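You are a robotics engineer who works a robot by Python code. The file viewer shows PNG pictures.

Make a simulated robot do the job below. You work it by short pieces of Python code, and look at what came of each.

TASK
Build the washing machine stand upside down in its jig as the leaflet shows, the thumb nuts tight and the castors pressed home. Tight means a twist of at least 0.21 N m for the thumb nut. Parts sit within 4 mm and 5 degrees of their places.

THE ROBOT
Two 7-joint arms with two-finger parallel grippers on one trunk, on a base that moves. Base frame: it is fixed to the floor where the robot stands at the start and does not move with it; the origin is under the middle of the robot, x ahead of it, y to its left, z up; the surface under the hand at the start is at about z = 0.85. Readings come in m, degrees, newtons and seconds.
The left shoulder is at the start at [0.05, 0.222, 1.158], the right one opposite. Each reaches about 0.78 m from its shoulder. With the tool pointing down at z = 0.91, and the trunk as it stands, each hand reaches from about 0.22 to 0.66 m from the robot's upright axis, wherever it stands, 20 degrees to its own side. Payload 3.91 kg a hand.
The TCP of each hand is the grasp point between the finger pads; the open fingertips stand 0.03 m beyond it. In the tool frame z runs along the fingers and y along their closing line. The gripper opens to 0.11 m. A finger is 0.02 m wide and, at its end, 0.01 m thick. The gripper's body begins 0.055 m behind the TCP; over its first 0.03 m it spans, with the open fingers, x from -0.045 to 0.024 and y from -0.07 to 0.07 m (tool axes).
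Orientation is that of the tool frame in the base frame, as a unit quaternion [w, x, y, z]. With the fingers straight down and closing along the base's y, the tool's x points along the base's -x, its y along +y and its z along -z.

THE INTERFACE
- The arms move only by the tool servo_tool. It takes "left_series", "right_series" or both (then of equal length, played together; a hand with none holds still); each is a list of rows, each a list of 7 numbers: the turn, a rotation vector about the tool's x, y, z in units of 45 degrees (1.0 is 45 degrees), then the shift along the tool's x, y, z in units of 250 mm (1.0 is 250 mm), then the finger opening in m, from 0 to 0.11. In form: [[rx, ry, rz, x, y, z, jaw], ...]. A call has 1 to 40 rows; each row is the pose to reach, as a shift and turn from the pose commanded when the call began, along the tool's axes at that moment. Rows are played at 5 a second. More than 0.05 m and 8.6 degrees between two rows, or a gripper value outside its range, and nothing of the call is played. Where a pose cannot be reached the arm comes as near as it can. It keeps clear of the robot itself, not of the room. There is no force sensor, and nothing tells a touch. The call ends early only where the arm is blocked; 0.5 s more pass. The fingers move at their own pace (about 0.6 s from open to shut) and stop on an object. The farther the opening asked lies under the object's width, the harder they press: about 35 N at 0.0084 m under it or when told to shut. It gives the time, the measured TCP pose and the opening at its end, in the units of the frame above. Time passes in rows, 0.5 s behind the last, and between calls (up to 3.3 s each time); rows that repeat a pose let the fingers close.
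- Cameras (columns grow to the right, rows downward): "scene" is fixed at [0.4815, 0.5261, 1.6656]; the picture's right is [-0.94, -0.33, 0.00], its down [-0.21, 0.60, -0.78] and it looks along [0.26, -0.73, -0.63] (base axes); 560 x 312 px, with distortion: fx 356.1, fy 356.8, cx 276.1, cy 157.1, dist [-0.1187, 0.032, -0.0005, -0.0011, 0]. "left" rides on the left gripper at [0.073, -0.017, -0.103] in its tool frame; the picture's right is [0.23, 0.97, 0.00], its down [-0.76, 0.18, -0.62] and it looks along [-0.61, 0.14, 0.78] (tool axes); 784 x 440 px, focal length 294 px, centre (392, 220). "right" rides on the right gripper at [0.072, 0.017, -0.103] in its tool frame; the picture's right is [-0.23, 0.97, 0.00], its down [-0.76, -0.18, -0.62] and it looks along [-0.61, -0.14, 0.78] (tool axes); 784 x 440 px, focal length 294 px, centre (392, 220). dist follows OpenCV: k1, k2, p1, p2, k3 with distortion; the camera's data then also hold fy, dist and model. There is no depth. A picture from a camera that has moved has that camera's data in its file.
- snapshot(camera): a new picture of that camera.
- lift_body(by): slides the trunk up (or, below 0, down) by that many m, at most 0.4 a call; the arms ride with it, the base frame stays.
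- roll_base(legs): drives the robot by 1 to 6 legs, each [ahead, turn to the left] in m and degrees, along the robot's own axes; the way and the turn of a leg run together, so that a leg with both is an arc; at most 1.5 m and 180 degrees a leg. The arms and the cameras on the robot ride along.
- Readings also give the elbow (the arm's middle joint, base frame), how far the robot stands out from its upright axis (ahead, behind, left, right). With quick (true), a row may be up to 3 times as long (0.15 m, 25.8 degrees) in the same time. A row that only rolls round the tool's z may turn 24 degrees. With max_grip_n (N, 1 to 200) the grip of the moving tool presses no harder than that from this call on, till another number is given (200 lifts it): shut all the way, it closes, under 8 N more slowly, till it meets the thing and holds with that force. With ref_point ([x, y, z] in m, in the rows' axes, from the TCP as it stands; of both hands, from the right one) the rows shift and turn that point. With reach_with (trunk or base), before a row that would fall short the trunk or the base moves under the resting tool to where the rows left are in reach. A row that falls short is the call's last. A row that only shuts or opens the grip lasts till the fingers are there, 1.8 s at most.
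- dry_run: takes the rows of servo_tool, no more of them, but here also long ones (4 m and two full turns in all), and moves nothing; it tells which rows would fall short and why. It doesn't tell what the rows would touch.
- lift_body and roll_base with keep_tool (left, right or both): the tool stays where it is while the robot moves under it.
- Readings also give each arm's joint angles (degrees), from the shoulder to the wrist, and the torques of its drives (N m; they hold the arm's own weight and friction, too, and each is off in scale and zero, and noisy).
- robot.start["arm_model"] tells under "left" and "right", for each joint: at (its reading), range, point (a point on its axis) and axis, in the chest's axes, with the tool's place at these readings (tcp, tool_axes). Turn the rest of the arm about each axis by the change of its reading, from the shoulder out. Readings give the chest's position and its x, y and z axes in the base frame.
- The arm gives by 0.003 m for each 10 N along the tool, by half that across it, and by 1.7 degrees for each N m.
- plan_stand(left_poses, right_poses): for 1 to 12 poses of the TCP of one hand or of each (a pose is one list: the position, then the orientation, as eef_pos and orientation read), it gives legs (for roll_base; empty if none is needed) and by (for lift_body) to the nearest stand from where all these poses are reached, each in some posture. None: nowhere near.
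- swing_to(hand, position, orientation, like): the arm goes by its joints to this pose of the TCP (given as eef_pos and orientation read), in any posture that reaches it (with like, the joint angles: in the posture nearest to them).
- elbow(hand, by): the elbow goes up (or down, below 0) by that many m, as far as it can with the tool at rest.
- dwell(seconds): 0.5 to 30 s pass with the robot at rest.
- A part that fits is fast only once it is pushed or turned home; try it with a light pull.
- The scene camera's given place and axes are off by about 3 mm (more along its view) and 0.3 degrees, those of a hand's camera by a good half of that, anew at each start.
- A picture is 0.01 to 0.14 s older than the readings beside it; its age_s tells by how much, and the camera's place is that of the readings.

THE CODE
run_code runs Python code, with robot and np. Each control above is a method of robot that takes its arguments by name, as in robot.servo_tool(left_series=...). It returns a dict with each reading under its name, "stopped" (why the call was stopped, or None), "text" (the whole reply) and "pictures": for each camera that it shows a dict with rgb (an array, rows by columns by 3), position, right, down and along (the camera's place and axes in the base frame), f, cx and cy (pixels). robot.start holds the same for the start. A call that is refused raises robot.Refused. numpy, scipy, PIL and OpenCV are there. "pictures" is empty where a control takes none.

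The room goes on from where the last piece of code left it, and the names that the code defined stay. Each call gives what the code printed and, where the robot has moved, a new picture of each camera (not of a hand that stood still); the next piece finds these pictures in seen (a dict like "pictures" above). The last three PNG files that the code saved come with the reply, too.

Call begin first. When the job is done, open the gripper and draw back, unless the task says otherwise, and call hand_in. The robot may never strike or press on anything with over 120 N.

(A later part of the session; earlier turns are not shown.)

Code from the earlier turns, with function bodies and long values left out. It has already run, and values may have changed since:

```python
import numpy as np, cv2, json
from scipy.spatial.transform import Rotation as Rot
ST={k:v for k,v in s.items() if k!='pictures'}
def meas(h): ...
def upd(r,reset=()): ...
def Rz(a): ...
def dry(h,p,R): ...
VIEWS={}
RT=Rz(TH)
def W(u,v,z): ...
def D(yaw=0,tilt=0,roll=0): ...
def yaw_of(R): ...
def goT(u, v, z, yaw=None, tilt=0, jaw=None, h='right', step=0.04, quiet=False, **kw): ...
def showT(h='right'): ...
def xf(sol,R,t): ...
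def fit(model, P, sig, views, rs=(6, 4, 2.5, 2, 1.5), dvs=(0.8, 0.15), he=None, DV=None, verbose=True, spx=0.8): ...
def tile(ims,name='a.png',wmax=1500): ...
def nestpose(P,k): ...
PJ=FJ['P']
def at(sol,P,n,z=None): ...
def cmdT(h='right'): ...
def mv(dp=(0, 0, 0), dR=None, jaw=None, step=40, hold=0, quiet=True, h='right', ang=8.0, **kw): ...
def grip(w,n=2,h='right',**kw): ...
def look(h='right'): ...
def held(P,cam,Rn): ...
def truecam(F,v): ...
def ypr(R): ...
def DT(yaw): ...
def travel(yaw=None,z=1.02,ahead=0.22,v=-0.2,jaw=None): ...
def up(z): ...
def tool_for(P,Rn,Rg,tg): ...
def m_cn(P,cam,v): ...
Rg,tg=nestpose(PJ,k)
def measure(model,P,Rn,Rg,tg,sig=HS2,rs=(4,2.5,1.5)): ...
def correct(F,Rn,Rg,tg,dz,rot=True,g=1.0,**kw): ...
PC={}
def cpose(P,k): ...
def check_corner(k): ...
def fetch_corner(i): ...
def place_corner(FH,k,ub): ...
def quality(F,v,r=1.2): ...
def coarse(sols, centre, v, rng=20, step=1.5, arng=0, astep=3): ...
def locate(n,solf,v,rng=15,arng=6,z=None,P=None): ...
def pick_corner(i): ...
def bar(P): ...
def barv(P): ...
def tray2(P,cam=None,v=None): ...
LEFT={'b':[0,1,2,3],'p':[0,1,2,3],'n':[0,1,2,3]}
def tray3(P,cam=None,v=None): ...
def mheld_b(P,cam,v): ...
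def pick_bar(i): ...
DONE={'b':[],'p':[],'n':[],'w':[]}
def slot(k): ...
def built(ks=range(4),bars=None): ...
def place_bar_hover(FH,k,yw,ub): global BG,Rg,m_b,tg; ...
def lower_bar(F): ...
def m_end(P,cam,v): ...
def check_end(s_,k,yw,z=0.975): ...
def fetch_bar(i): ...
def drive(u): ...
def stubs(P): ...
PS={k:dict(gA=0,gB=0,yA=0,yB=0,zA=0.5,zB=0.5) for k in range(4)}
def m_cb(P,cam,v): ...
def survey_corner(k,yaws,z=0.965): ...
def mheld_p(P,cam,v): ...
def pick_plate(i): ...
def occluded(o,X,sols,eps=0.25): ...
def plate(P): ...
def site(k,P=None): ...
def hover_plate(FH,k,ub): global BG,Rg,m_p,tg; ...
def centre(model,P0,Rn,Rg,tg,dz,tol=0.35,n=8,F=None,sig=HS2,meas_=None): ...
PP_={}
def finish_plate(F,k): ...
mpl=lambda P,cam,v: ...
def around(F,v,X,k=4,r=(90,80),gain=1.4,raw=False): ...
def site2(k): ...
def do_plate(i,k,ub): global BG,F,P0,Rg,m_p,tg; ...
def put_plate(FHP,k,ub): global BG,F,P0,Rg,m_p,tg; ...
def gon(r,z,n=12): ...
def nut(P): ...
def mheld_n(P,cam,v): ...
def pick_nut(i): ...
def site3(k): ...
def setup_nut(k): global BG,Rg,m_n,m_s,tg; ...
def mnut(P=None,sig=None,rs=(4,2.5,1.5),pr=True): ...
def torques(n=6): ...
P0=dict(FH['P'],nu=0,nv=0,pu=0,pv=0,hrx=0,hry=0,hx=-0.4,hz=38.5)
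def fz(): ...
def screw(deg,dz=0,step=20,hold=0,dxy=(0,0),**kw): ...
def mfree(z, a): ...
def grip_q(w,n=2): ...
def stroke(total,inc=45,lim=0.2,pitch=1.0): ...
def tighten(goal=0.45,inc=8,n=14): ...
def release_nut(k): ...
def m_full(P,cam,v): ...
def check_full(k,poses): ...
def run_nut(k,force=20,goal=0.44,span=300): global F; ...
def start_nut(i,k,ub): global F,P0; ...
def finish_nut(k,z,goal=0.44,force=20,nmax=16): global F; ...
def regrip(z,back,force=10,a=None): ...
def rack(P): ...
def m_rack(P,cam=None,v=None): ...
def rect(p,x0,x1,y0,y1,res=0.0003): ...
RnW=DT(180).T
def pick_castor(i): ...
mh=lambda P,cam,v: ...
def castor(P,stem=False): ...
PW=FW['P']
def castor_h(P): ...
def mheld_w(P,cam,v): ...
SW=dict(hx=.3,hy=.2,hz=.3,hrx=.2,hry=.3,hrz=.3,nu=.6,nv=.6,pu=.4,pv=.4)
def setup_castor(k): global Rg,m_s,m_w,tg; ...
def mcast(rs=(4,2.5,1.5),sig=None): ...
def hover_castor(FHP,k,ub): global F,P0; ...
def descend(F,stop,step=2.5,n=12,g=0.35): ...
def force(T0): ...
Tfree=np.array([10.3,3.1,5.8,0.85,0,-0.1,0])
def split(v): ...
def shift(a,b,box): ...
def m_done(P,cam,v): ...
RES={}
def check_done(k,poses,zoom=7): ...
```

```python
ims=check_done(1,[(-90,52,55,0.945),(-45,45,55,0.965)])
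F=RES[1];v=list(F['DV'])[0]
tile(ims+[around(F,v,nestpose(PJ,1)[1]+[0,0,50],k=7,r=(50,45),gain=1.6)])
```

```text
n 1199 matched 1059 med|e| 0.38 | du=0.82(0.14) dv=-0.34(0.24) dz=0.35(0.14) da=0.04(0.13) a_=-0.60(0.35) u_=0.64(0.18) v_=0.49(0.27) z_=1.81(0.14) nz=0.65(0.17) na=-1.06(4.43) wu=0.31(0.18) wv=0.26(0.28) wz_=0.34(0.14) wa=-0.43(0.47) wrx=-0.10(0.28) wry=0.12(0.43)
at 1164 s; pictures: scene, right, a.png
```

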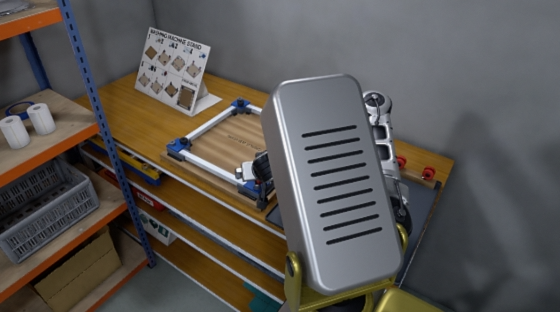

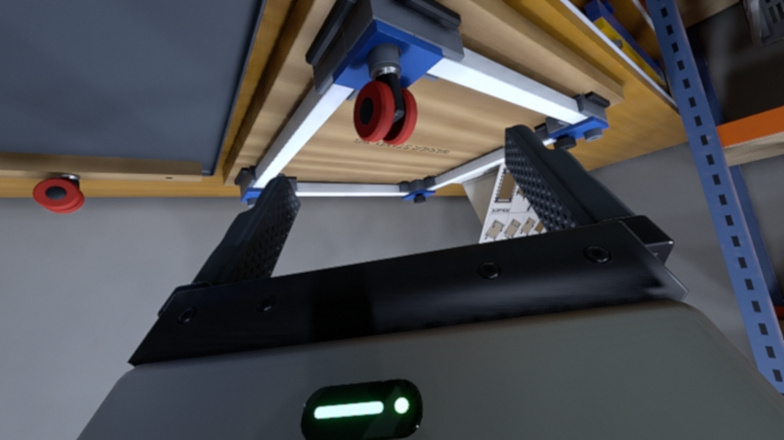

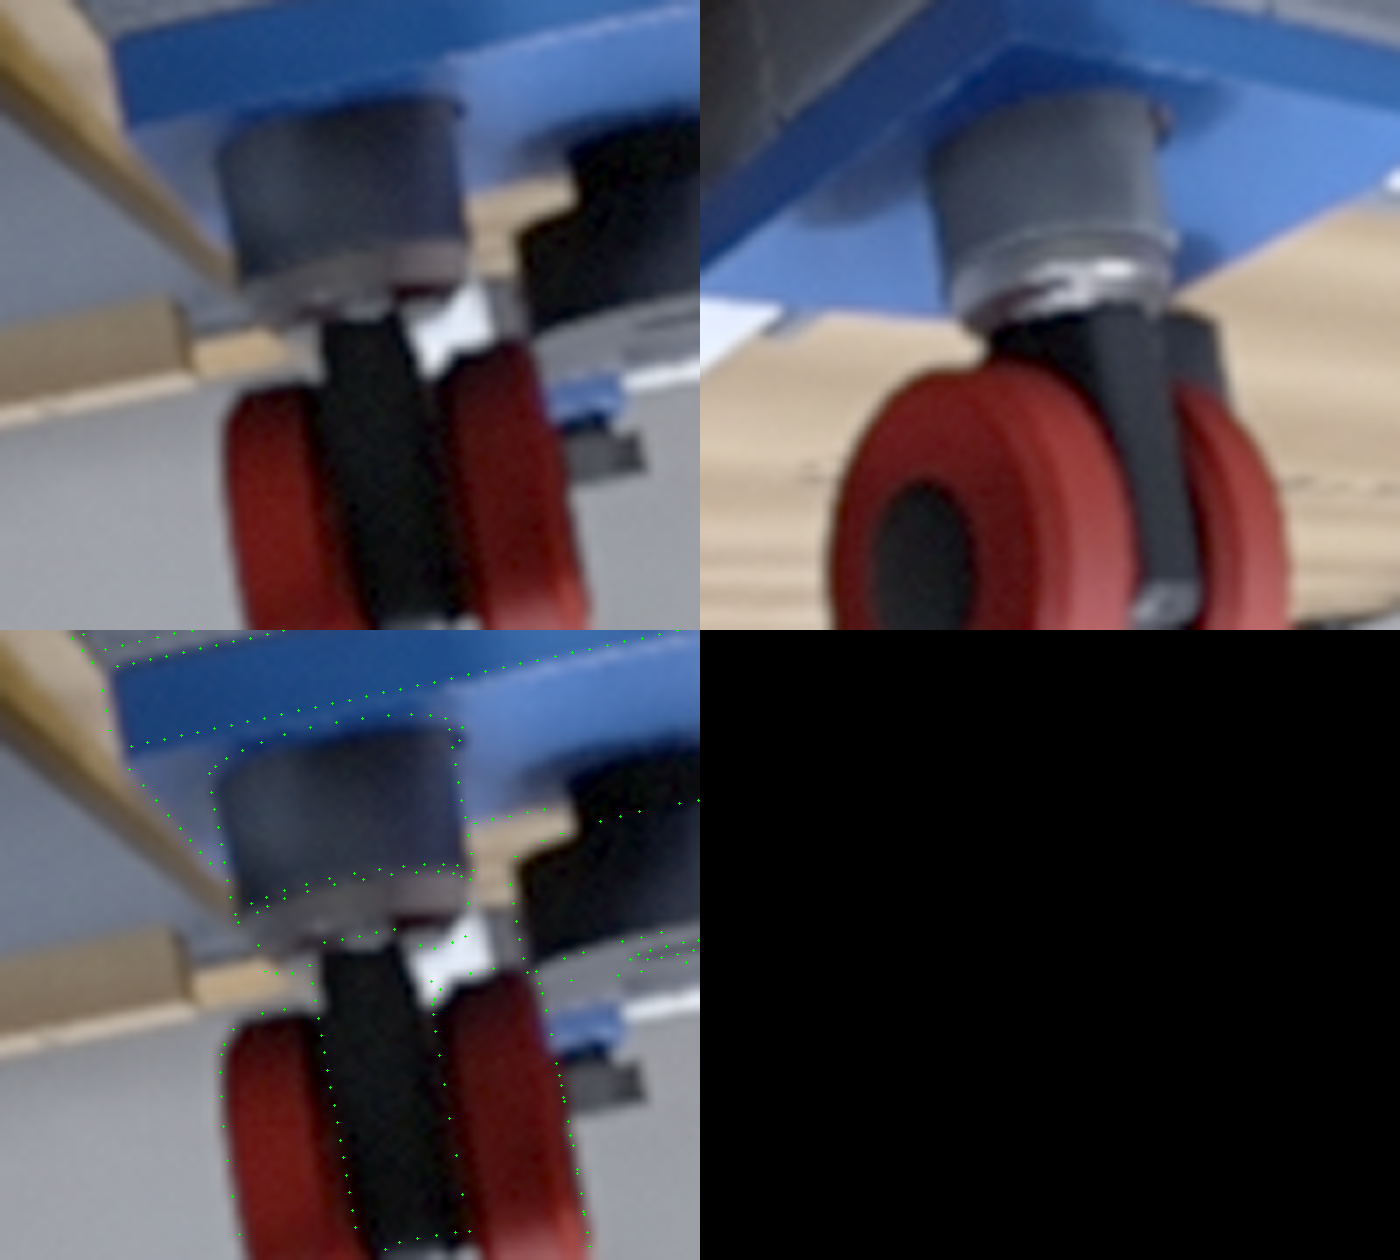

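```python
def pick_castor(i):
    n=f'w{i}';g0=np.array([PW[n+'u']-2.2,PW[n+'v'],PW['rz']+42.5])
    goT(g0[0]/1000,g0[1]/1000,1.02,180.3,jaw=0.055,quiet=True);mv((0,0,-55))
    v=look();F=fit(m_rack,PW,{n+'u':.5,n+'v':.5,n+'a':4},[v],rs=(6,4,2.5,1.5),dvs=(0.7,0.12),verbose=False)
    mw=lambda P,cam,v: at(castor(P),P,n,P['rz']);q=quality(dict(F,model=mw),v);P=F['P']
    print(n,[round(P[n+k]-PW[n+k],2) for k in'uva'],'q',q);assert q>0.65
    R=DT(180+P[n+'a']);g0=np.array([P[n+'u'],P[n+'v'],PW['rz']+42.5])+Rz(P[n+'a'])@[-2.2,0,0]
    c=truecam(F,v);mv(g0+[0,0,0]-c[2],R@c[3].T,jaw=0.046,step=12)
    for it in range(3):
        v=look();F=fit(m_rack,P,{},[v],rs=(4,2.5,1.5),dvs=(0.7,0.12),verbose=False);c=truecam(F,v);e=g0-c[2];print('off',np.round(e,2))
        if (np.linalg.norm(e[:2])<0.7 and abs(e[2])<1.2) or it==2: break
        mv(e*.6)
    h=c[3].T@(np.array([P[n+'u'],P[n+'v'],PW['rz']])-c[2])
    grip(0.0,n=4,max_grip_n=200);assert 0.026<ST['right_width']<0.034
    LEFT['w'].remove(i)
    mv((0,0,8),step=4);mv((0,0,32),step=8)
    v=look();F=fit(mheld_w,dict(PW,hx=h[0],hy=0,hz=h[2],hrx=0,hry=0,hrz=0),dict(hx=.5,hy=.3,hz=.5,hrx=.3,hry=.5,hrz=.5),[v],rs=(4,2.5,1.5),dvs=(1e-3,1e-3));q=quality(F,v);print('q',q);assert q>0.55
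    F['v']=v;return F
def hover_castor(FHP,k,ub):
    global P0,F
    up(1.05);travel([180,270,90,90][k],z=1.05);drive(ub);setup_castor(k)
    P0=dict(FHP,nu=0,nv=0,pu=0,pv=0)
    tp,tR=tool_for(P0,RnW,Rg,tg)
    if k==2: goT(tp[0]/1000,tp[1]/1000,1.04,60,quiet=True)
    goT(tp[0]/1000,tp[1]/1000,1.03,yaw_of(RT@tR));mv((0,0,tp[2]+32-1030))
    F=mcast(rs=(6,4,2.5,1.5));q=quality(F,F['v']);print('q',q);assert q>0.55
    correct(F,RnW,Rg,tg,24)
    F=centre(None,None,None,None,None,23.5,meas_=mcast,tol=0.6,n=5)
    return F
def fetch_castor(i):
    up(1.05);travel(180,jaw=0.055,z=1.05);drive(PW[f'w{i}u']/1000-0.24)
    return pick_castor(i)
goT(0.7,-0.1,1.05,-100,0,quiet=True);upd(robot.elbow(hand='right',by=0.05));print(ST['right_elbow'])
FH=fetch_castor(1)
F=hover_castor(FH['P'],3,0.975)
Tfree=np.array(ST['right_joint torques'])
F=descend(F,0.3)
```

```text
[0.3822, -0.2674, 1.1489]
right T [ 592.7 -200.3 1051.2] yaw -179.9 err [-0.4 -0.3  1.2] [0.1 0.1 0.1] w 0.0551 q [106 109 -80 105 -89 115  -5]
w1 [np.float64(-0.02), np.float64(0.02), np.float64(0.39)] q 0.8559322033898306
off [-0.28 -0.55 -0.13]
width 0.0286
n 70 matched 59 med|e| 0.38 | hx=1.57(0.28) hy=0.02(0.15) hz=42.49(0.37) hrx=0.08(0.24) hry=0.11(0.46) hrz=-0.04(0.31)
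q 0.6571428571428571
right T [ 593.2 -199.5 1049.5] yaw 89.9 err [ 0.1  0.5 -0.5] [ 0.1  0.1 -0.1] w 0.0286 q [ 73 113 -61 105 -80 101  83]
base(T) [ 0.9712  0.3427 -1.2   ] out [0.293, 0.293, 0.447, 0.651] t 1185.6
right T [1191.7 -393.8 1029.6] yaw 88.9 err [-2.5  0.1 -0.4] [ 0.1 -0.2  0.1] w 0.0286 q [  66   94  -49   49 -100  104   45]
v330 stem [ 0.33  0.56 32.09] [-0.1 -0.4 -0.1] | hand [ 1.59  0.05 42.54  0.1 ] | tcp-cmd [0.  0.7 0.1] T [3.16, 7.77, 4.56, 0.26, 0.09, -0.08, 0.03]
q 0.8066914498141264
v331 stem [-1.   -0.71 24.4 ] [ 0.   0.4 -0.1] | hand [ 1.68  0.04 42.54  0.06] | tcp-cmd [-0.6  0.   0.5] T [3.76, 7.36, 4.75, -0.29, -0.08, 0.07, -0.02]
v332 stem [-0.03 -0.55 24.97] [ 0.1  0.3 -0.2] | hand [ 1.67  0.06 42.54  0.06] | tcp-cmd [-0.2 -0.3  1.7] T [3.37, 7.42, 4.48, 0.16, 0.02, -0.08, 0.05]
v333 stem [-0.21  0.94 22.55] [ 0.1  0.3 -0.1] | hand [ 1.68  0.06 42.55  0.06] | tcp-cmd [-0.4  0.9  0.4] T [2.91, 8.01, 4.37, 0.1, 0.1, -0.11, 0.07]
v334 stem [-0.06  1.01 22.3 ] [ 0.   0.3 -0.1] | hand [ 1.66  0.04 42.54  0.07] | tcp-cmd [-0.5  1.5 -0.6] T [3.17, 7.94, 4.72, -0.15, -0.03, -0.01, 0.01]
v335 stem [-0.03 -0.25 23.73] [ 0.   0.3 -0.2] | hand [ 1.67  0.05 42.54  0.06] | tcp-cmd [-0.5  0.9  0. ] T [3.84, 7.32, 4.83, -0.25, -0.08, 0.04, 0.0]
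v336 stem [ 0.38 -0.42 21.89] [ 0.1  0.3 -0.1] | hand [ 1.66  0.04 42.54  0.07] | tcp-cmd [-0.1  0.6  0.7] T [3.07, 8.21, 4.49, 0.13, 0.07, -0.09, 0.05]
v337 stem [ 0.39 -0.14 18.91] [ 0.   0.3 -0.1] | hand [ 1.66  0.04 42.55  0.07] | tcp-cmd [0.1 0.8 0.2] T [3.03, 8.29, 4.54, 0.05, 0.04, -0.07, 0.04]
v338 stem [ 0.03 -1.   17.09] [-0.   0.4 -0.1] | hand [ 1.66  0.05 42.55  0.07] | tcp-cmd [-0.1 -0.1  0.9] T [3.02, 7.06, 4.55, -0.35, 0.19, 0.06, -0.02]
v339 stem [-0.09 -0.82 13.83] [-0.2  0.2 -0.2] | hand [ 1.68  0.04 42.56  0.06] | tcp-cmd [-0.4 -0.1  0.1] T [2.73, 7.76, 4.27, 0.21, 0.34, 0.43, 0.04]
v340 stem [-0.05 -1.01 12.3 ] [-0.1  0.2 -0.2] | hand [ 1.68  0.06 42.56  0.06] | tcp-cmd [-0.4 -0.6  1.1] T [2.62, 7.89, 4.19, 0.08, 0.27, 0.55, 0.04]
v341 stem [-0.06 -0.73  9.62] [-0.2  0.2 -0.1] | hand [ 1.67  0.06 42.56  0.06] | tcp-cmd [-0.4 -0.6  0.9] T [2.51, 7.96, 4.01, -0.29, 0.4, 0.53, -0.02]
v342 stem [-0.19 -0.96  7.61] [-0.2  0.2 -0.2] | hand [ 1.68  0.05 42.56  0.06] | tcp-cmd [-0.5 -1.1  1.4] T [2.65, 7.98, 4.16, -0.18, 0.29, 0.55, 0.02]
v343 stem [ 0.11 -0.86  5.28] [-0.3  0.4 -0.2] | hand [ 1.7   0.06 42.56  0.05] | tcp-cmd [-0.1 -1.2  1.6] T [2.63, 7.24, 4.11, 0.16, 0.51, 0.44, 0.06]
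v344 stem [-0.02 -1.11  2.29] [-0.3  0.2 -0.2] | hand [ 1.69  0.07 42.56  0.05] | tcp-cmd [-0.3 -1.8  1.1] T [2.72, 7.18, 4.09, 0.52, 0.81, 0.61, 0.01]
v345 stem [ 0.02 -1.09  2.26] [-0.3  0.1 -0.2] | hand [ 1.69  0.05 42.55  0.05] | tcp-cmd [-0.4 -2.1  3.6] T [1.21, 5.23, 2.45, 0.48, 0.72, 1.79, 0.03]
stalled
at 1195 s; pictures: scene, right, left
```

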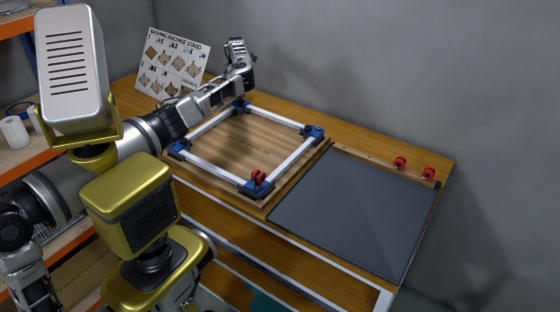

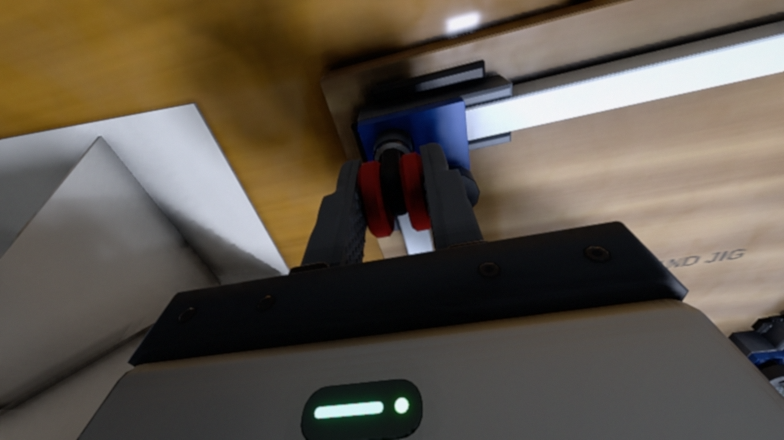

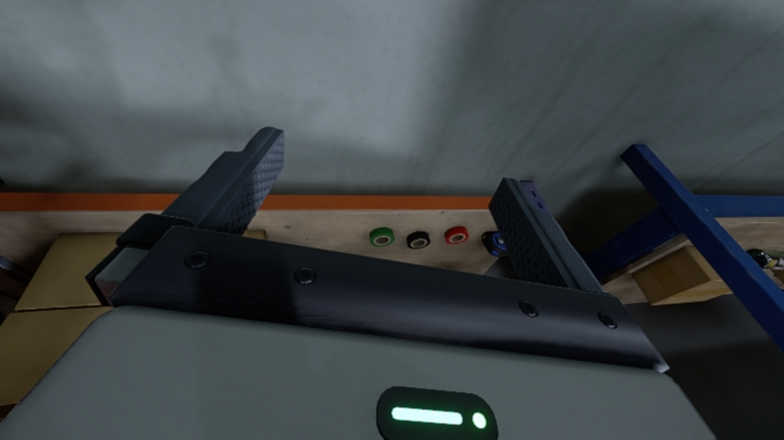

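```python
BIG=dict(tol=(45,6))
def press_home(k,goal=35):
    global F
    tot=0
    for j in range(12):
        mv((0,0,-3),**BIG);tot+=3;f=force(Tfree)
        if -f[2]>goal: break
    F=mcast(sig=dict(SW,hz=1));print('pressed',tot,'mm, force',f)
    over=(F['c'][2]-cmdT()[0])[2]-OFF0[2]
    mv((0,0,over-2),step=5,**BIG);va=look();print('rest',force(Tfree))
    for j in range(5):
        mv((0,0,2),**BIG);f=force(Tfree)
        if j>=2 and f[2]>3.5: break
    vb=look();up_=2*(j+1)
    print('pull',f,'moved in the picture:',{nm:shift(va,vb,bx).tolist() for nm,bx in(('fence',(465,55,492,80)),('plate',(452,94,478,122)),('boss',(372,122,414,139)))})
    mv((0,0,-up_),step=2,**BIG);print('rest',force(Tfree))
    return va,vb
OFF0=np.array([-0.3,0.5,0.5])
mv((0,-2.2,0),**BIG);print(force(Tfree))
va,vb=press_home(3)
```

```text
[-2.3  1.6 -6.3]
v346 stem [ 0.39 -0.99  2.17] [-0.3 -0.4 -0.3] | hand [ 1.64  0.05 42.64  0.07] | tcp-cmd [-0.6  0.1 18.6] T [-4.63, -0.78, -5.17, 0.16, 0.25, 1.33, 0.04]
pressed 15 mm, force [ -6.9   4.4 -37.1]
rest [-2.7 -1.3 -4.3]
pull [-1.5 -0.7  7.5] moved in the picture: {'fence': [-1.2300000190734863, 0.2800000011920929], 'plate': [-0.47999998927116394, -0.27000001072883606], 'boss': [0.3700000047683716, -0.25999999046325684]}
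rest [-4.   2.7 -4.7]
at 1201 s; pictures: scene
```

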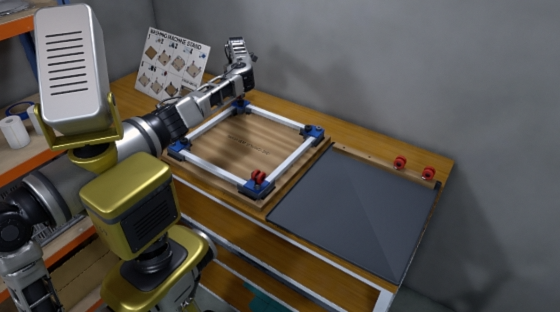

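```python
pull_ims=[cv2.resize((255*(VIEWS[v]['rgb'][50:170,345:495]/255.)**0.5).astype(np.uint8),None,fx=4,fy=4,interpolation=cv2.INTER_CUBIC) for v in(va,vb)]
mv((0,0,1.5),**BIG);grip(0.045,n=2);mv((0,0,45),step=12);DONE['w'].append(3)
ims=check_done(3,[(-100,45,60,0.975),(90,0,0,1.0)])
tile(pull_ims+ims)
```

```text
width 0.0446
n 1349 matched 1147 med|e| 0.29 | du=-0.98(0.16) dv=-0.04(0.14) dz=0.42(0.20) da=0.18(0.10) a_=-0.42(0.22) u_=-0.76(0.12) v_=-0.26(0.13) z_=1.76(0.14) nz=0.80(0.15) na=-0.49(3.34) wu=-0.04(0.15) wv=-0.04(0.21) wz_=0.41(0.19) wa=-0.34(0.31) wrx=-0.26(0.25) wry=0.32(0.42)
at 1219 s; pictures: scene, right, a.png
```

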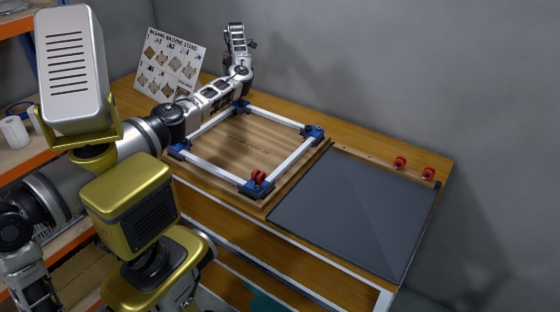

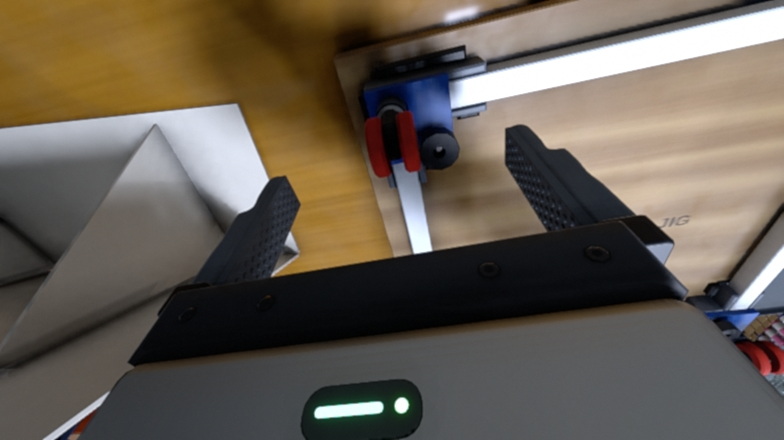

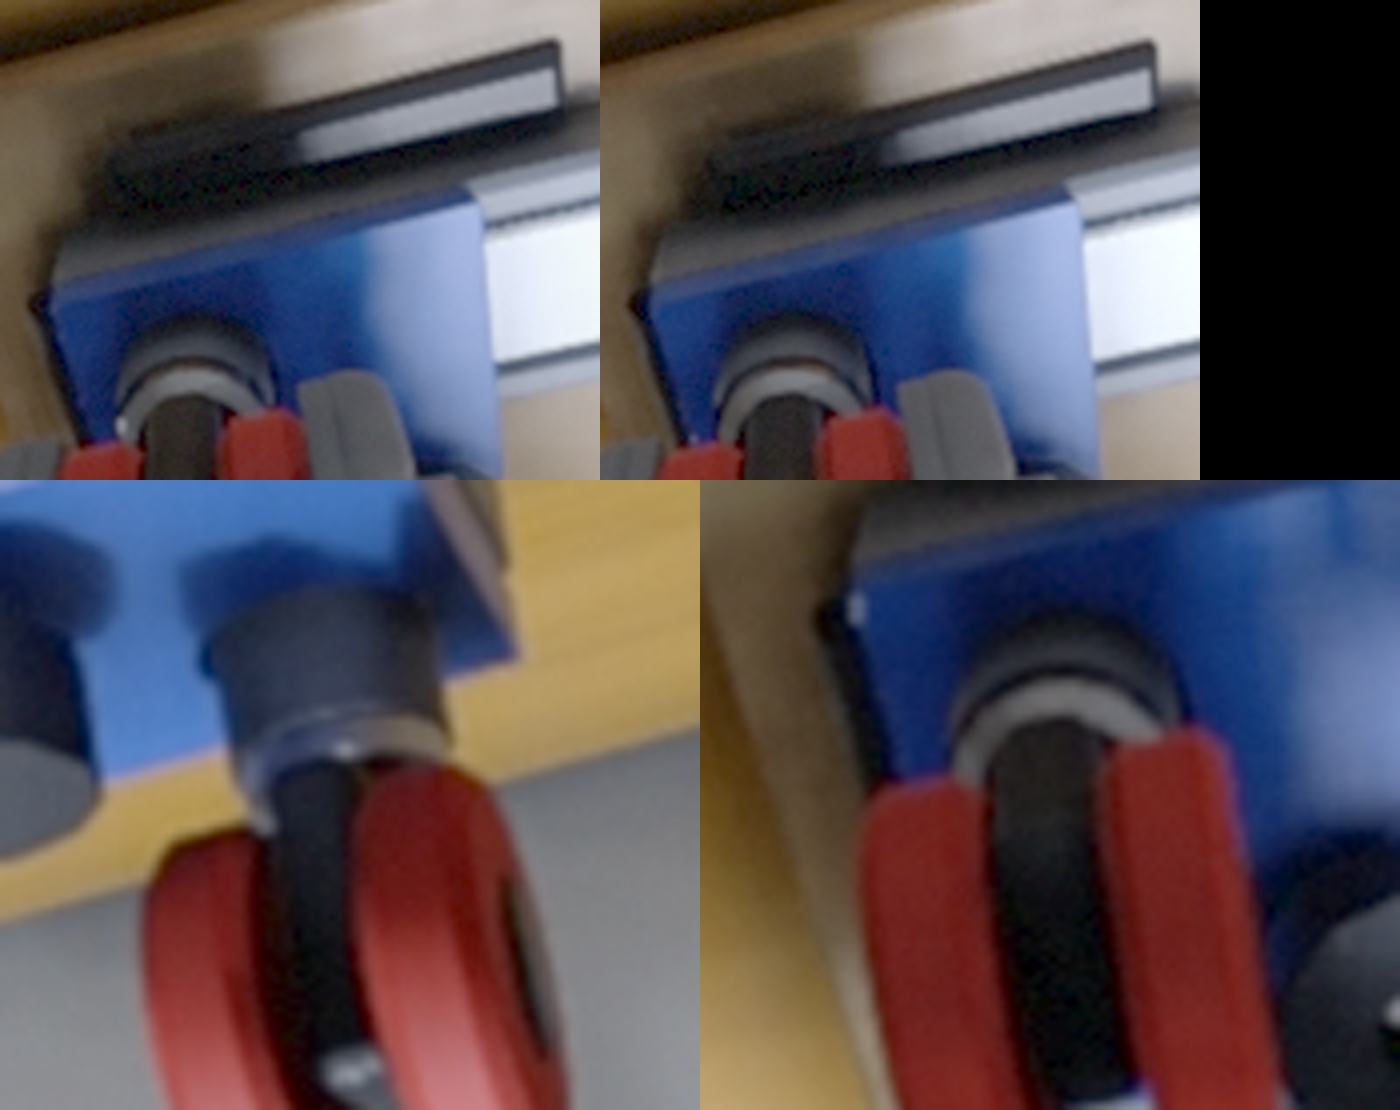

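```python
def mcast(rs=(4,2.5,1.5),sig=None):
    v=look();F=fit(m_w,P0,sig or SW,[v],rs=rs,dvs=(0.7,0.12),verbose=False);c=truecam(F,v)
    Rh,th=held(F['P'],c,RnW);F['v']=v;F['c']=c;F['er']=ypr(Rh@Rg.T);tip=th+Rh@[-0.5,0,-17];F['e']=np.array([*(tip-tg)[:2],(th-tg)[2]])
    print(v,'stem',np.round(F['e'],2),np.round(F['er'],1),'| tcp-cmd',np.round(c[2]-cmdT()[0],1),'T',ST['right_joint torques'])
    return F
def descend(F,stop,step=2.5,n=12,g=0.35):
    global OFF0
    for j in range(n):
        zz=F['e'][2];d=min(step,zz-stop+0.8);gg=g if zz>16 else 0
        if zz>19: OFF0=F['c'][2]-cmdT()[0]
        mv((-gg*F['e'][0],-gg*F['e'][1],-d));F=mcast()
        if F['e'][2]>zz-0.3*d: print('stalled');break
        if F['e'][2]<stop: break
    return F
FH=fetch_castor(2)
F=hover_castor(FH['P'],2,0.585)
Tfree=np.array(ST['right_joint torques'])
F=descend(F,0.3)
```

```text
right T [1190.8 -197.7 1048.4] yaw 180.0 err [-0.5  2.3 -1.6] [-0.3 -0.2 -0. ] w 0.0553 q [ 78 114 -63 108 -80 103  -4]
base(T) [ 0.2519  0.3557 -1.1   ] out [0.332, 0.293, 0.447, 0.593] t 1226.6
w2 [np.float64(-0.2), np.float64(0.09), np.float64(0.19)] q 0.864406779661017
off [0.41 0.21 0.11]
width 0.0285
n 71 matched 58 med|e| 0.42 | hx=2.67(0.28) hy=0.01(0.15) hz=42.45(0.39) hrx=0.03(0.24) hry=-0.21(0.46) hrz=-0.03(0.32)
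q 0.7183098591549296
right T [ 471.  -200.3 1052.3] yaw 90.2 err [-0.5 -0.3  2.3] [0.1 0.3 0.2] w 0.0285 q [ 73 114 -60 105 -80 102  82]
base(T) [ 0.5852  0.3491 -1.2   ] out [0.293, 0.293, 0.447, 0.653] t 1241.0
right T [ 818.  -388.6 1030.3] yaw -1.1 err [1.5 0.8 0.3] [0.1 0.  0.2] w 0.0285 q [  63   90  -42   47 -105  106  134]
v354 stem [ 0.67  1.58 32.17] [ 0.  -0.3 -0.1] | tcp-cmd [-0.   1.5  0.3] T [3.35, 8.99, 4.37, 0.28, 0.08, -0.06, 0.04]
q 0.9050279329608939
v355 stem [-0.32 -1.16 24.74] [-0.2  0.1 -0.1] | tcp-cmd [-0.7  0.6  1. ] T [3.54, 8.72, 4.35, -0.04, 0.09, -0.07, -0.01]
v356 stem [ 0.38 -0.67 24.69] [-0.2  0.2 -0.1] | tcp-cmd [-0.2  0.3  1.8] T [3.92, 8.5, 4.6, 0.26, -0.08, -0.02, 0.06]
v357 stem [ 0.13  0.49 23.19] [-0.1  0.2 -0. ] | tcp-cmd [-0.2  1.   1.2] T [3.39, 9.37, 4.42, 0.13, 0.09, -0.07, 0.04]
v358 stem [-0.13  0.47 21.65] [-0.2  0.1 -0.1] | tcp-cmd [-0.5  1.2  2.1] T [3.39, 9.51, 4.5, -0.04, 0.05, -0.07, 0.0]
v359 stem [ 0.17  0.35 19.05] [-0.2  0.2 -0. ] | tcp-cmd [-0.2  1.3  2. ] T [3.57, 8.99, 4.68, -0.38, -0.08, 0.03, -0.02]
v360 stem [ 0.19 -0.06 16.8 ] [-0.2  0.1 -0. ] | tcp-cmd [-0.1  1.   2.3] T [3.37, 9.55, 4.45, -0.01, 0.11, -0.01, 0.02]
v361 stem [ 0.39 -0.02 13.69] [-0.2  0.1  0. ] | tcp-cmd [0.1 1.  1.7] T [3.28, 9.41, 4.33, -0.05, 0.11, -0.03, 0.02]
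v362 stem [ 0.02 -0.08 11.91] [-0.2  0.1  0. ] | tcp-cmd [-0.2  0.9  2.4] T [3.41, 9.6, 4.43, -0.21, 0.06, -0.06, 0.02]
v363 stem [ 0.06 -0.19  9.59] [-0.2  0.2 -0. ] | tcp-cmd [-0.1  0.8  2.6] T [3.43, 9.82, 4.46, -0.09, 0.07, -0.05, 0.03]
v364 stem [ 0.09 -0.24  7.42] [-0.2  0.2  0. ] | tcp-cmd [-0.1  0.8  2.9] T [3.39, 9.69, 4.42, -0.16, 0.07, -0.07, 0.03]
v365 stem [ 0.02 -0.14  4.97] [-0.2  0.1 -0. ] | tcp-cmd [-0.2  0.9  3. ] T [3.32, 9.55, 4.42, -0.22, 0.1, -0.09, 0.03]
v366 stem [-0.21 -0.43  2.82] [-0.1 -0.1  0. ] | tcp-cmd [-0.6  0.5  3.3] T [3.22, 10.31, 4.3, -0.47, -0.21, -0.17, 0.03]
v367 stem [-0.19 -0.43  2.82] [-0.2 -0.2  0. ] | tcp-cmd [-0.7  0.6  5.8] T [1.8, 7.61, 2.7, -0.83, -0.1, 0.12, 0.01]
stalled
at 1253 s; pictures: scene, right, left
```

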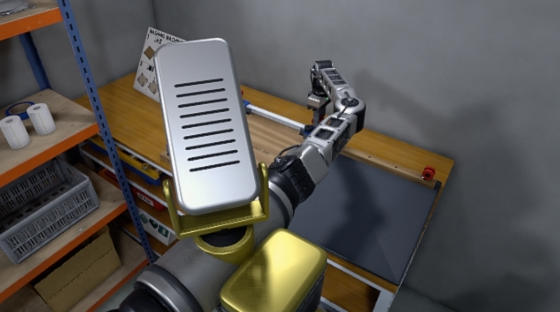

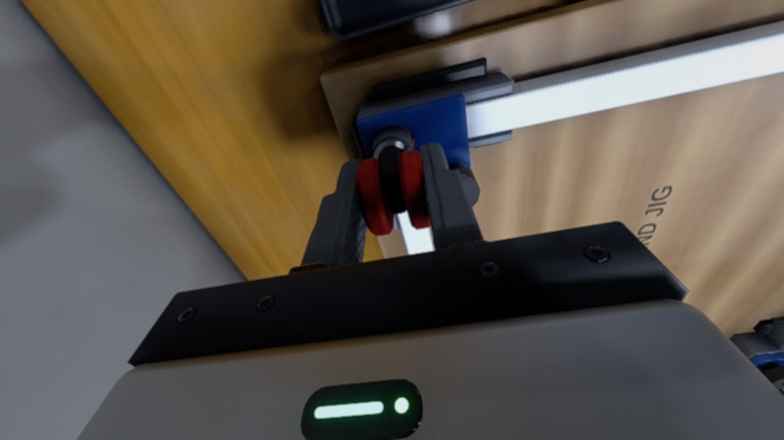

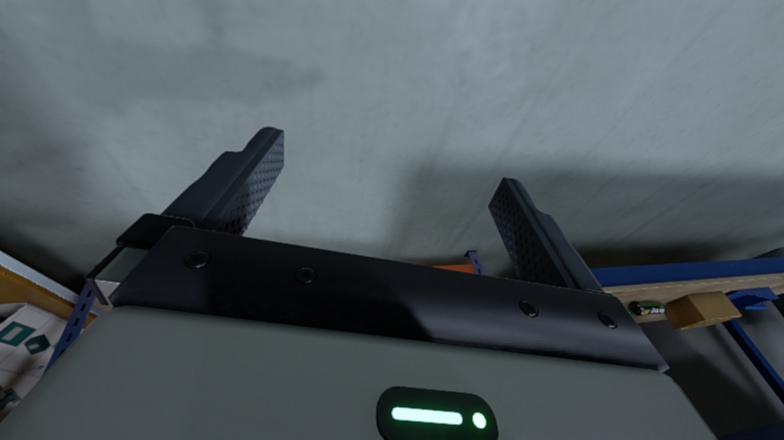

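```python
OFF0=np.array([0,0,3.0])
va,vb=press_home(2)
pull_ims=[cv2.resize((255*(VIEWS[v]['rgb'][50:170,345:495]/255.)**0.5).astype(np.uint8),None,fx=4,fy=4,interpolation=cv2.INTER_CUBIC) for v in(va,vb)]
mv((0,0,1.5),**BIG);grip(0.045,n=2);mv((0,0,45),step=12);DONE['w'].append(2)
up(1.02);mv(dR=Rz(70))
ims=check_done(2,[(-170,0,0,1.0),(-70,45,60,0.975)])
tile(pull_ims+ims)
```

```text
v368 stem [ 0.41 -0.56  1.81] [-0.6 -0.9 -0.3] | tcp-cmd [-0.9  0.9 22.9] T [-5.66, -1.28, -6.28, 0.42, -0.08, 1.47, 0.12]
pressed 18 mm, force [ -7.3   4.4 -39.6]
rest [-0.4 -2.2 -4.1]
pull [ 1.1 -1.7  4.9] moved in the picture: {'fence': [-0.5199999809265137, -0.5699999928474426], 'plate': [-0.05000000074505806, 0.019999999552965164], 'boss': [0.029999999329447746, 0.09000000357627869]}
rest [-1.4  0.6 -6.6]
width 0.045
n 1223 matched 1126 med|e| 0.28 | du=0.35(0.11) dv=-0.38(0.13) dz=0.08(0.18) da=0.15(0.10) a_=0.47(0.18) u_=-0.62(0.10) v_=0.48(0.13) z_=2.03(0.15) nz=1.22(0.14) na=0.38(2.57) wu=-0.22(0.21) wv=-0.13(0.21) wz_=0.92(0.18) wa=-0.29(0.34) wrx=0.14(0.31) wry=0.18(0.41)
at 1276 s; pictures: scene, right, a.png
```

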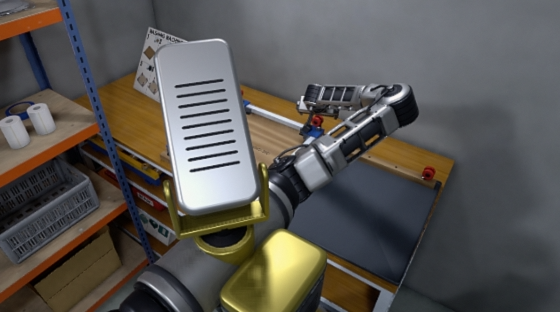

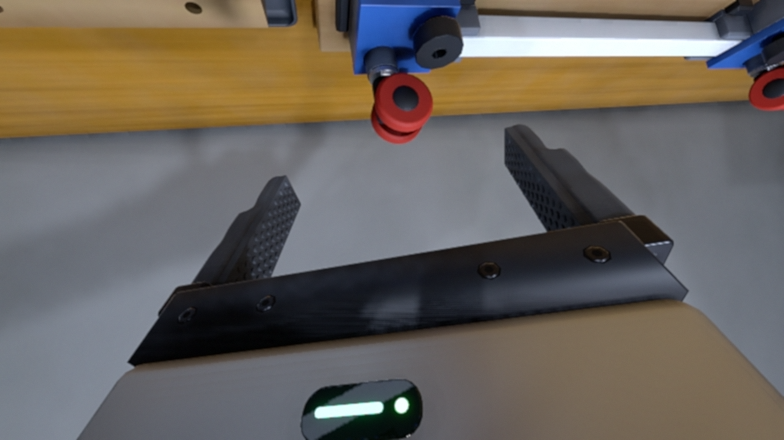

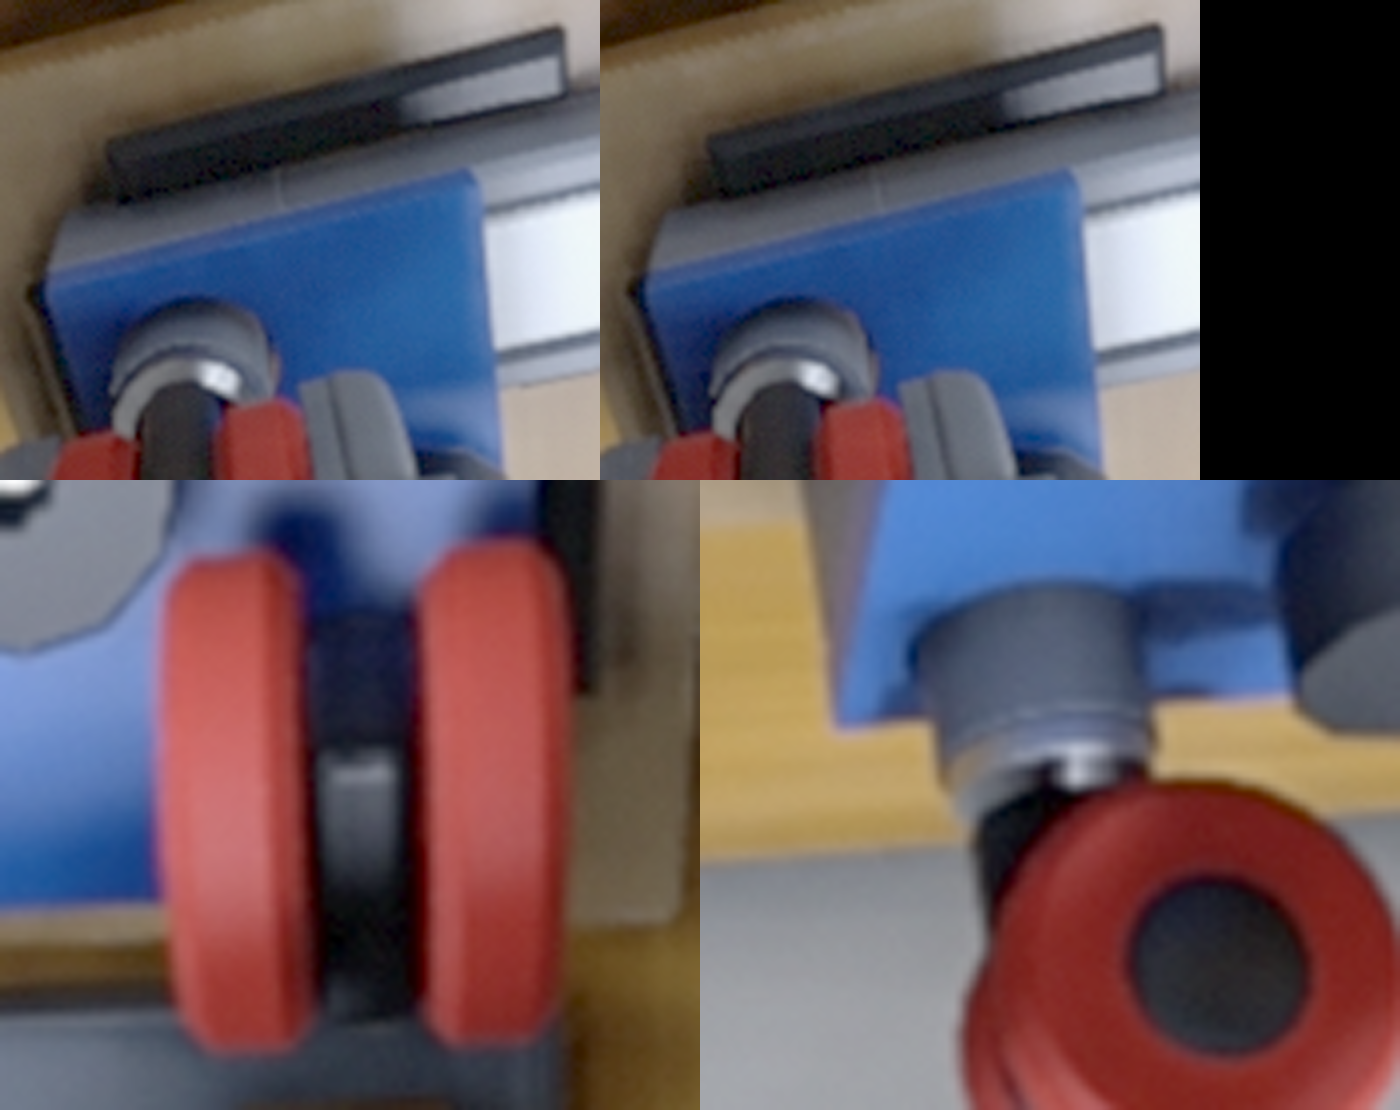

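```python
up(1.05);goT(0.8,-0.25,1.05,-110,0,quiet=True)
FH=fetch_castor(3)
F=hover_castor(FH['P'],0,0.76)
Tfree=np.array(ST['right_joint torques'])
F=descend(F,0.3)
```

```text
right T [ 805.5 -198.3 1051.1] yaw 180.0 err [-0.2  1.7  1.1] [-0.2  0.3 -0. ] w 0.0546 q [ 35 129 -46 107 -61  78 -14]
base(T) [ 0.1637  0.3548 -1.3   ] out [0.334, 0.293, 0.447, 0.599] t 1284.9
w3 [np.float64(-0.12), np.float64(0.02), np.float64(0.25)] q 0.8813559322033898
off [ 0.83 -0.08 -1.69]
off [ 0.67 -0.14 -0.88]
width 0.0288
n 72 matched 58 med|e| 0.27 | hx=2.78(0.27) hy=-0.08(0.15) hz=43.31(0.35) hrx=0.02(0.24) hry=-0.10(0.46) hrz=-0.09(0.29)
q 0.7083333333333334
right T [ 378.  -201.6 1049.7] yaw -179.9 err [-0.6 -1.6 -0.3] [-0.2 -0.1  0.1] w 0.0288 q [ 41 126 -49 105 -65  81 -14]
base(T) [ 0.762   0.3496 -1.    ] out [0.33, 0.293, 0.447, 0.611] t 1299.6
right T [1195.9  -15.3 1030.4] yaw 179.1 err [-0.9 -0.5  0.4] [-0.   0.   0.2] w 0.0288 q [-34 131  25  96 -58  72  22]
v377 stem [-2.29  1.01 32.31] [-0.  -0.1 -0.3] | tcp-cmd [-1.8  1.1  0.2] T [10.28, 5.49, 4.78, -3.01, -0.07, -0.12, 0.01]
q 0.8336221837088388
v378 stem [ 0.03 -0.37 24.29] [ 0.  -0.1  0.2] | tcp-cmd [-1.5  0.7  0.5] T [9.72, 5.82, 4.88, -2.9, -0.03, -0.1, 0.02]
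v379 stem [ 0.33 -0.55 22.53] [ 0.  -0.1  0.2] | tcp-cmd [-1.1  0.4  1.3] T [9.93, 5.97, 4.77, -2.51, -0.05, -0.11, 0.05]
v380 stem [ 0.08 -0.5  20.  ] [ 0.1 -0.1  0.3] | tcp-cmd [-1.2  0.2  1.2] T [9.95, 5.73, 4.78, -2.53, -0.07, -0.11, 0.06]
v381 stem [ 0.29 -0.45 17.81] [-0.  -0.1  0.3] | tcp-cmd [-1.   0.1  1.5] T [10.0, 5.72, 4.76, -2.51, -0.06, -0.1, 0.05]
v382 stem [-0.23  0.34 15.45] [-0.  -0.1  0.3] | tcp-cmd [-1.4  0.8  1.7] T [10.08, 5.8, 4.76, -2.92, -0.01, -0.05, -0.02]
v383 stem [-0.17 -0.02 12.  ] [ 0.  -0.2  0.2] | tcp-cmd [-1.4  0.4  0.7] T [9.96, 5.78, 4.75, -2.48, -0.04, -0.11, 0.05]
v384 stem [-0.02 -0.08 10.29] [ 0.1 -0.2  0.3] | tcp-cmd [-1.3  0.3  1.5] T [9.98, 5.75, 4.73, -2.5, -0.05, -0.11, 0.06]
v385 stem [ 0.19 -0.07  7.74] [-0.  -0.2  0.2] | tcp-cmd [-1.1  0.3  1.4] T [9.96, 5.76, 4.78, -2.63, -0.04, -0.09, 0.05]
v386 stem [0.31 0.14 4.83] [-0.  -0.   0.2] | tcp-cmd [-0.8  0.6  1.1] T [10.22, 5.92, 5.44, -3.18, 0.11, -0.26, 0.03]
v387 stem [0.25 0.21 2.72] [-0.  -0.1  0.2] | tcp-cmd [-1.   0.7  1.4] T [10.06, 4.94, 4.96, -2.56, -0.05, -0.3, 0.04]
v388 stem [-0.22  0.11  0.93] [ 0.  -0.1  0.3] | tcp-cmd [-1.4  0.5  2.2] T [9.79, 5.42, 4.69, -2.71, 0.07, -0.13, 0.01]
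v389 stem [-0.18  0.08  0.97] [ 0.  -0.   0.3] | tcp-cmd [-1.3  0.5  3.6] T [8.24, 5.74, 4.76, -2.35, 0.1, -0.8, 0.03]
stalled
at 1309 s; pictures: scene, right, left
```

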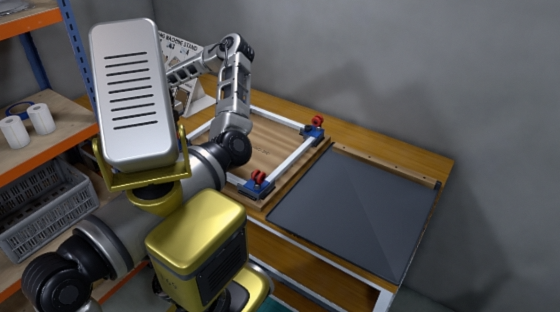

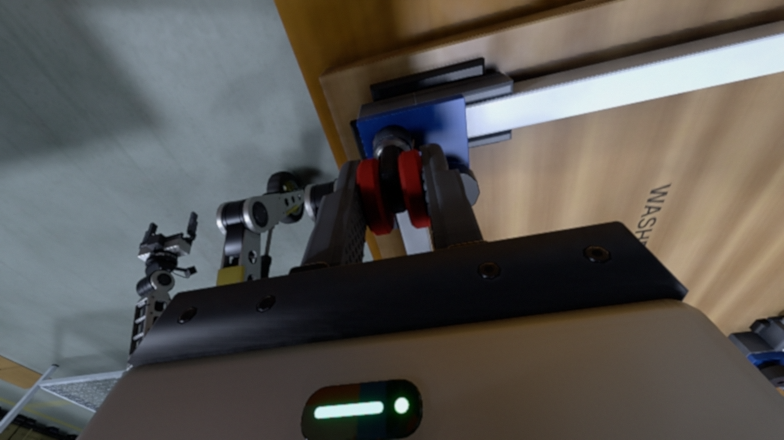

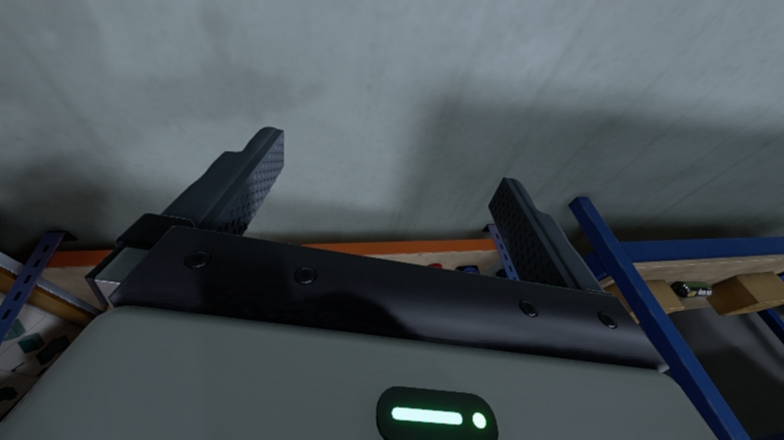

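```python
OFF0=np.array([0,0,1.4])
va,vb=press_home(0)
pull_ims=[cv2.resize((255*(VIEWS[v]['rgb'][50:170,345:495]/255.)**0.5).astype(np.uint8),None,fx=4,fy=4,interpolation=cv2.INTER_CUBIC) for v in(va,vb)]
mv((0,0,1.5),**BIG);grip(0.045,n=2);mv((0,0,45),step=12);DONE['w'].append(0)
up(1.03);showT();print(ST['right_elbow'])
tile(pull_ims)
print(dry('right',W(1.197,0.04,1.01),D(-90,45)))
```

```text
v390 stem [ 0.39 -0.19  1.28] [-0.2 -0.5  0.2] | tcp-cmd [-1.3  0.5 21.6] T [-3.5, 3.57, -1.23, 2.43, 0.43, -2.37, 0.08]
pressed 18 mm, force [  6.7   6.8 -37.4]
rest [-2.3 -0.8 -0.3]
pull [-0.7 -0.8  8.1] moved in the picture: {'fence': [-0.9200000166893005, -0.8999999761581421], 'plate': [-0.03999999910593033, -0.18000000715255737], 'boss': [-0.029999999329447746, 0.0]}
rest [ 1.5  0.1 -0.3]
width 0.0447
right T [1196.7  -16.3 1031.1] yaw 179.2 err [-1.8 -1.   1.1] [ 0.2 -0.3  0. ] w 0.0447 q [-34 132  24  96 -56  72  21]
[0.8777, -0.3175, 1.2991]
every row is in reach
at 1318 s; pictures: scene, right, a.png
```

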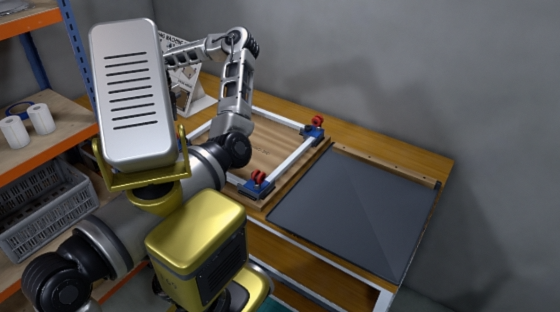

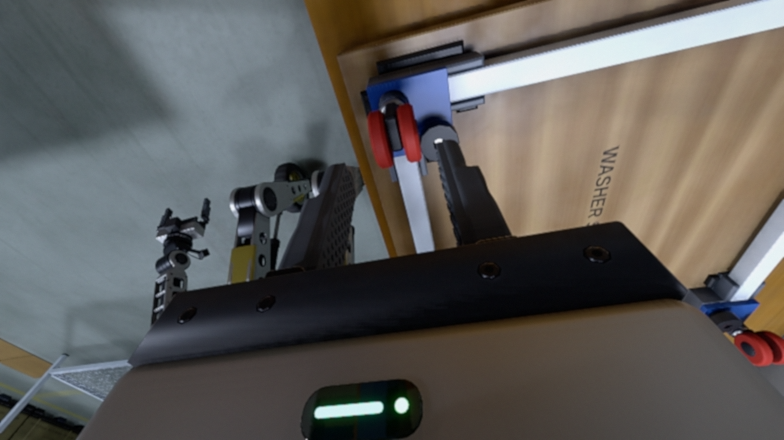

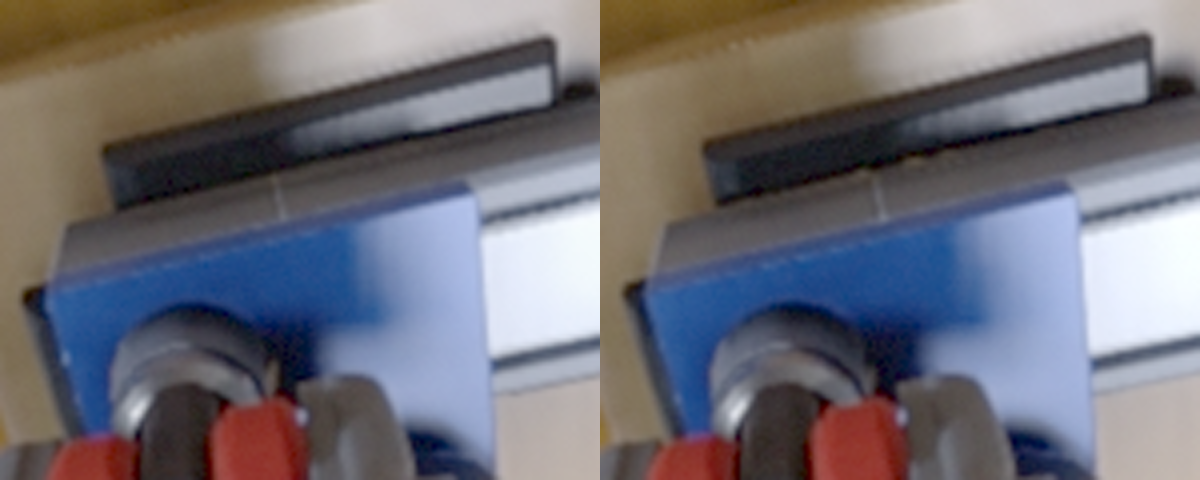

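```python
ims=check_done(0,[(-170,0,0,1.0),(-90,45,55,0.965)])
up(1.08);goT(1.1,-0.1,1.1,-100,0,quiet=True)
goT(1.0,-0.2,1.17,-103,0,jaw=0.11);v=look()
tile(ims)
```

```text
n 1147 matched 1060 med|e| 0.3 | du=-0.38(0.12) dv=0.18(0.17) dz=0.31(0.15) da=0.11(0.09) a_=-0.31(0.24) u_=0.43(0.12) v_=-0.57(0.16) z_=2.08(0.16) nz=0.81(0.25) na=-2.04(4.14) wu=0.11(0.19) wv=0.04(0.22) wz_=0.40(0.17) wa=0.34(0.37) wrx=0.08(0.32) wry=0.07(0.39)
right T [ 998.6 -200.3 1170.1] yaw -102.9 err [-1.4 -0.3  0.1] [ 0.2 -0.1  0.1] w 0.1097 q [ 37 119 -20  92 -65 108 -86]
at 1331 s; pictures: scene, right, a.png
```

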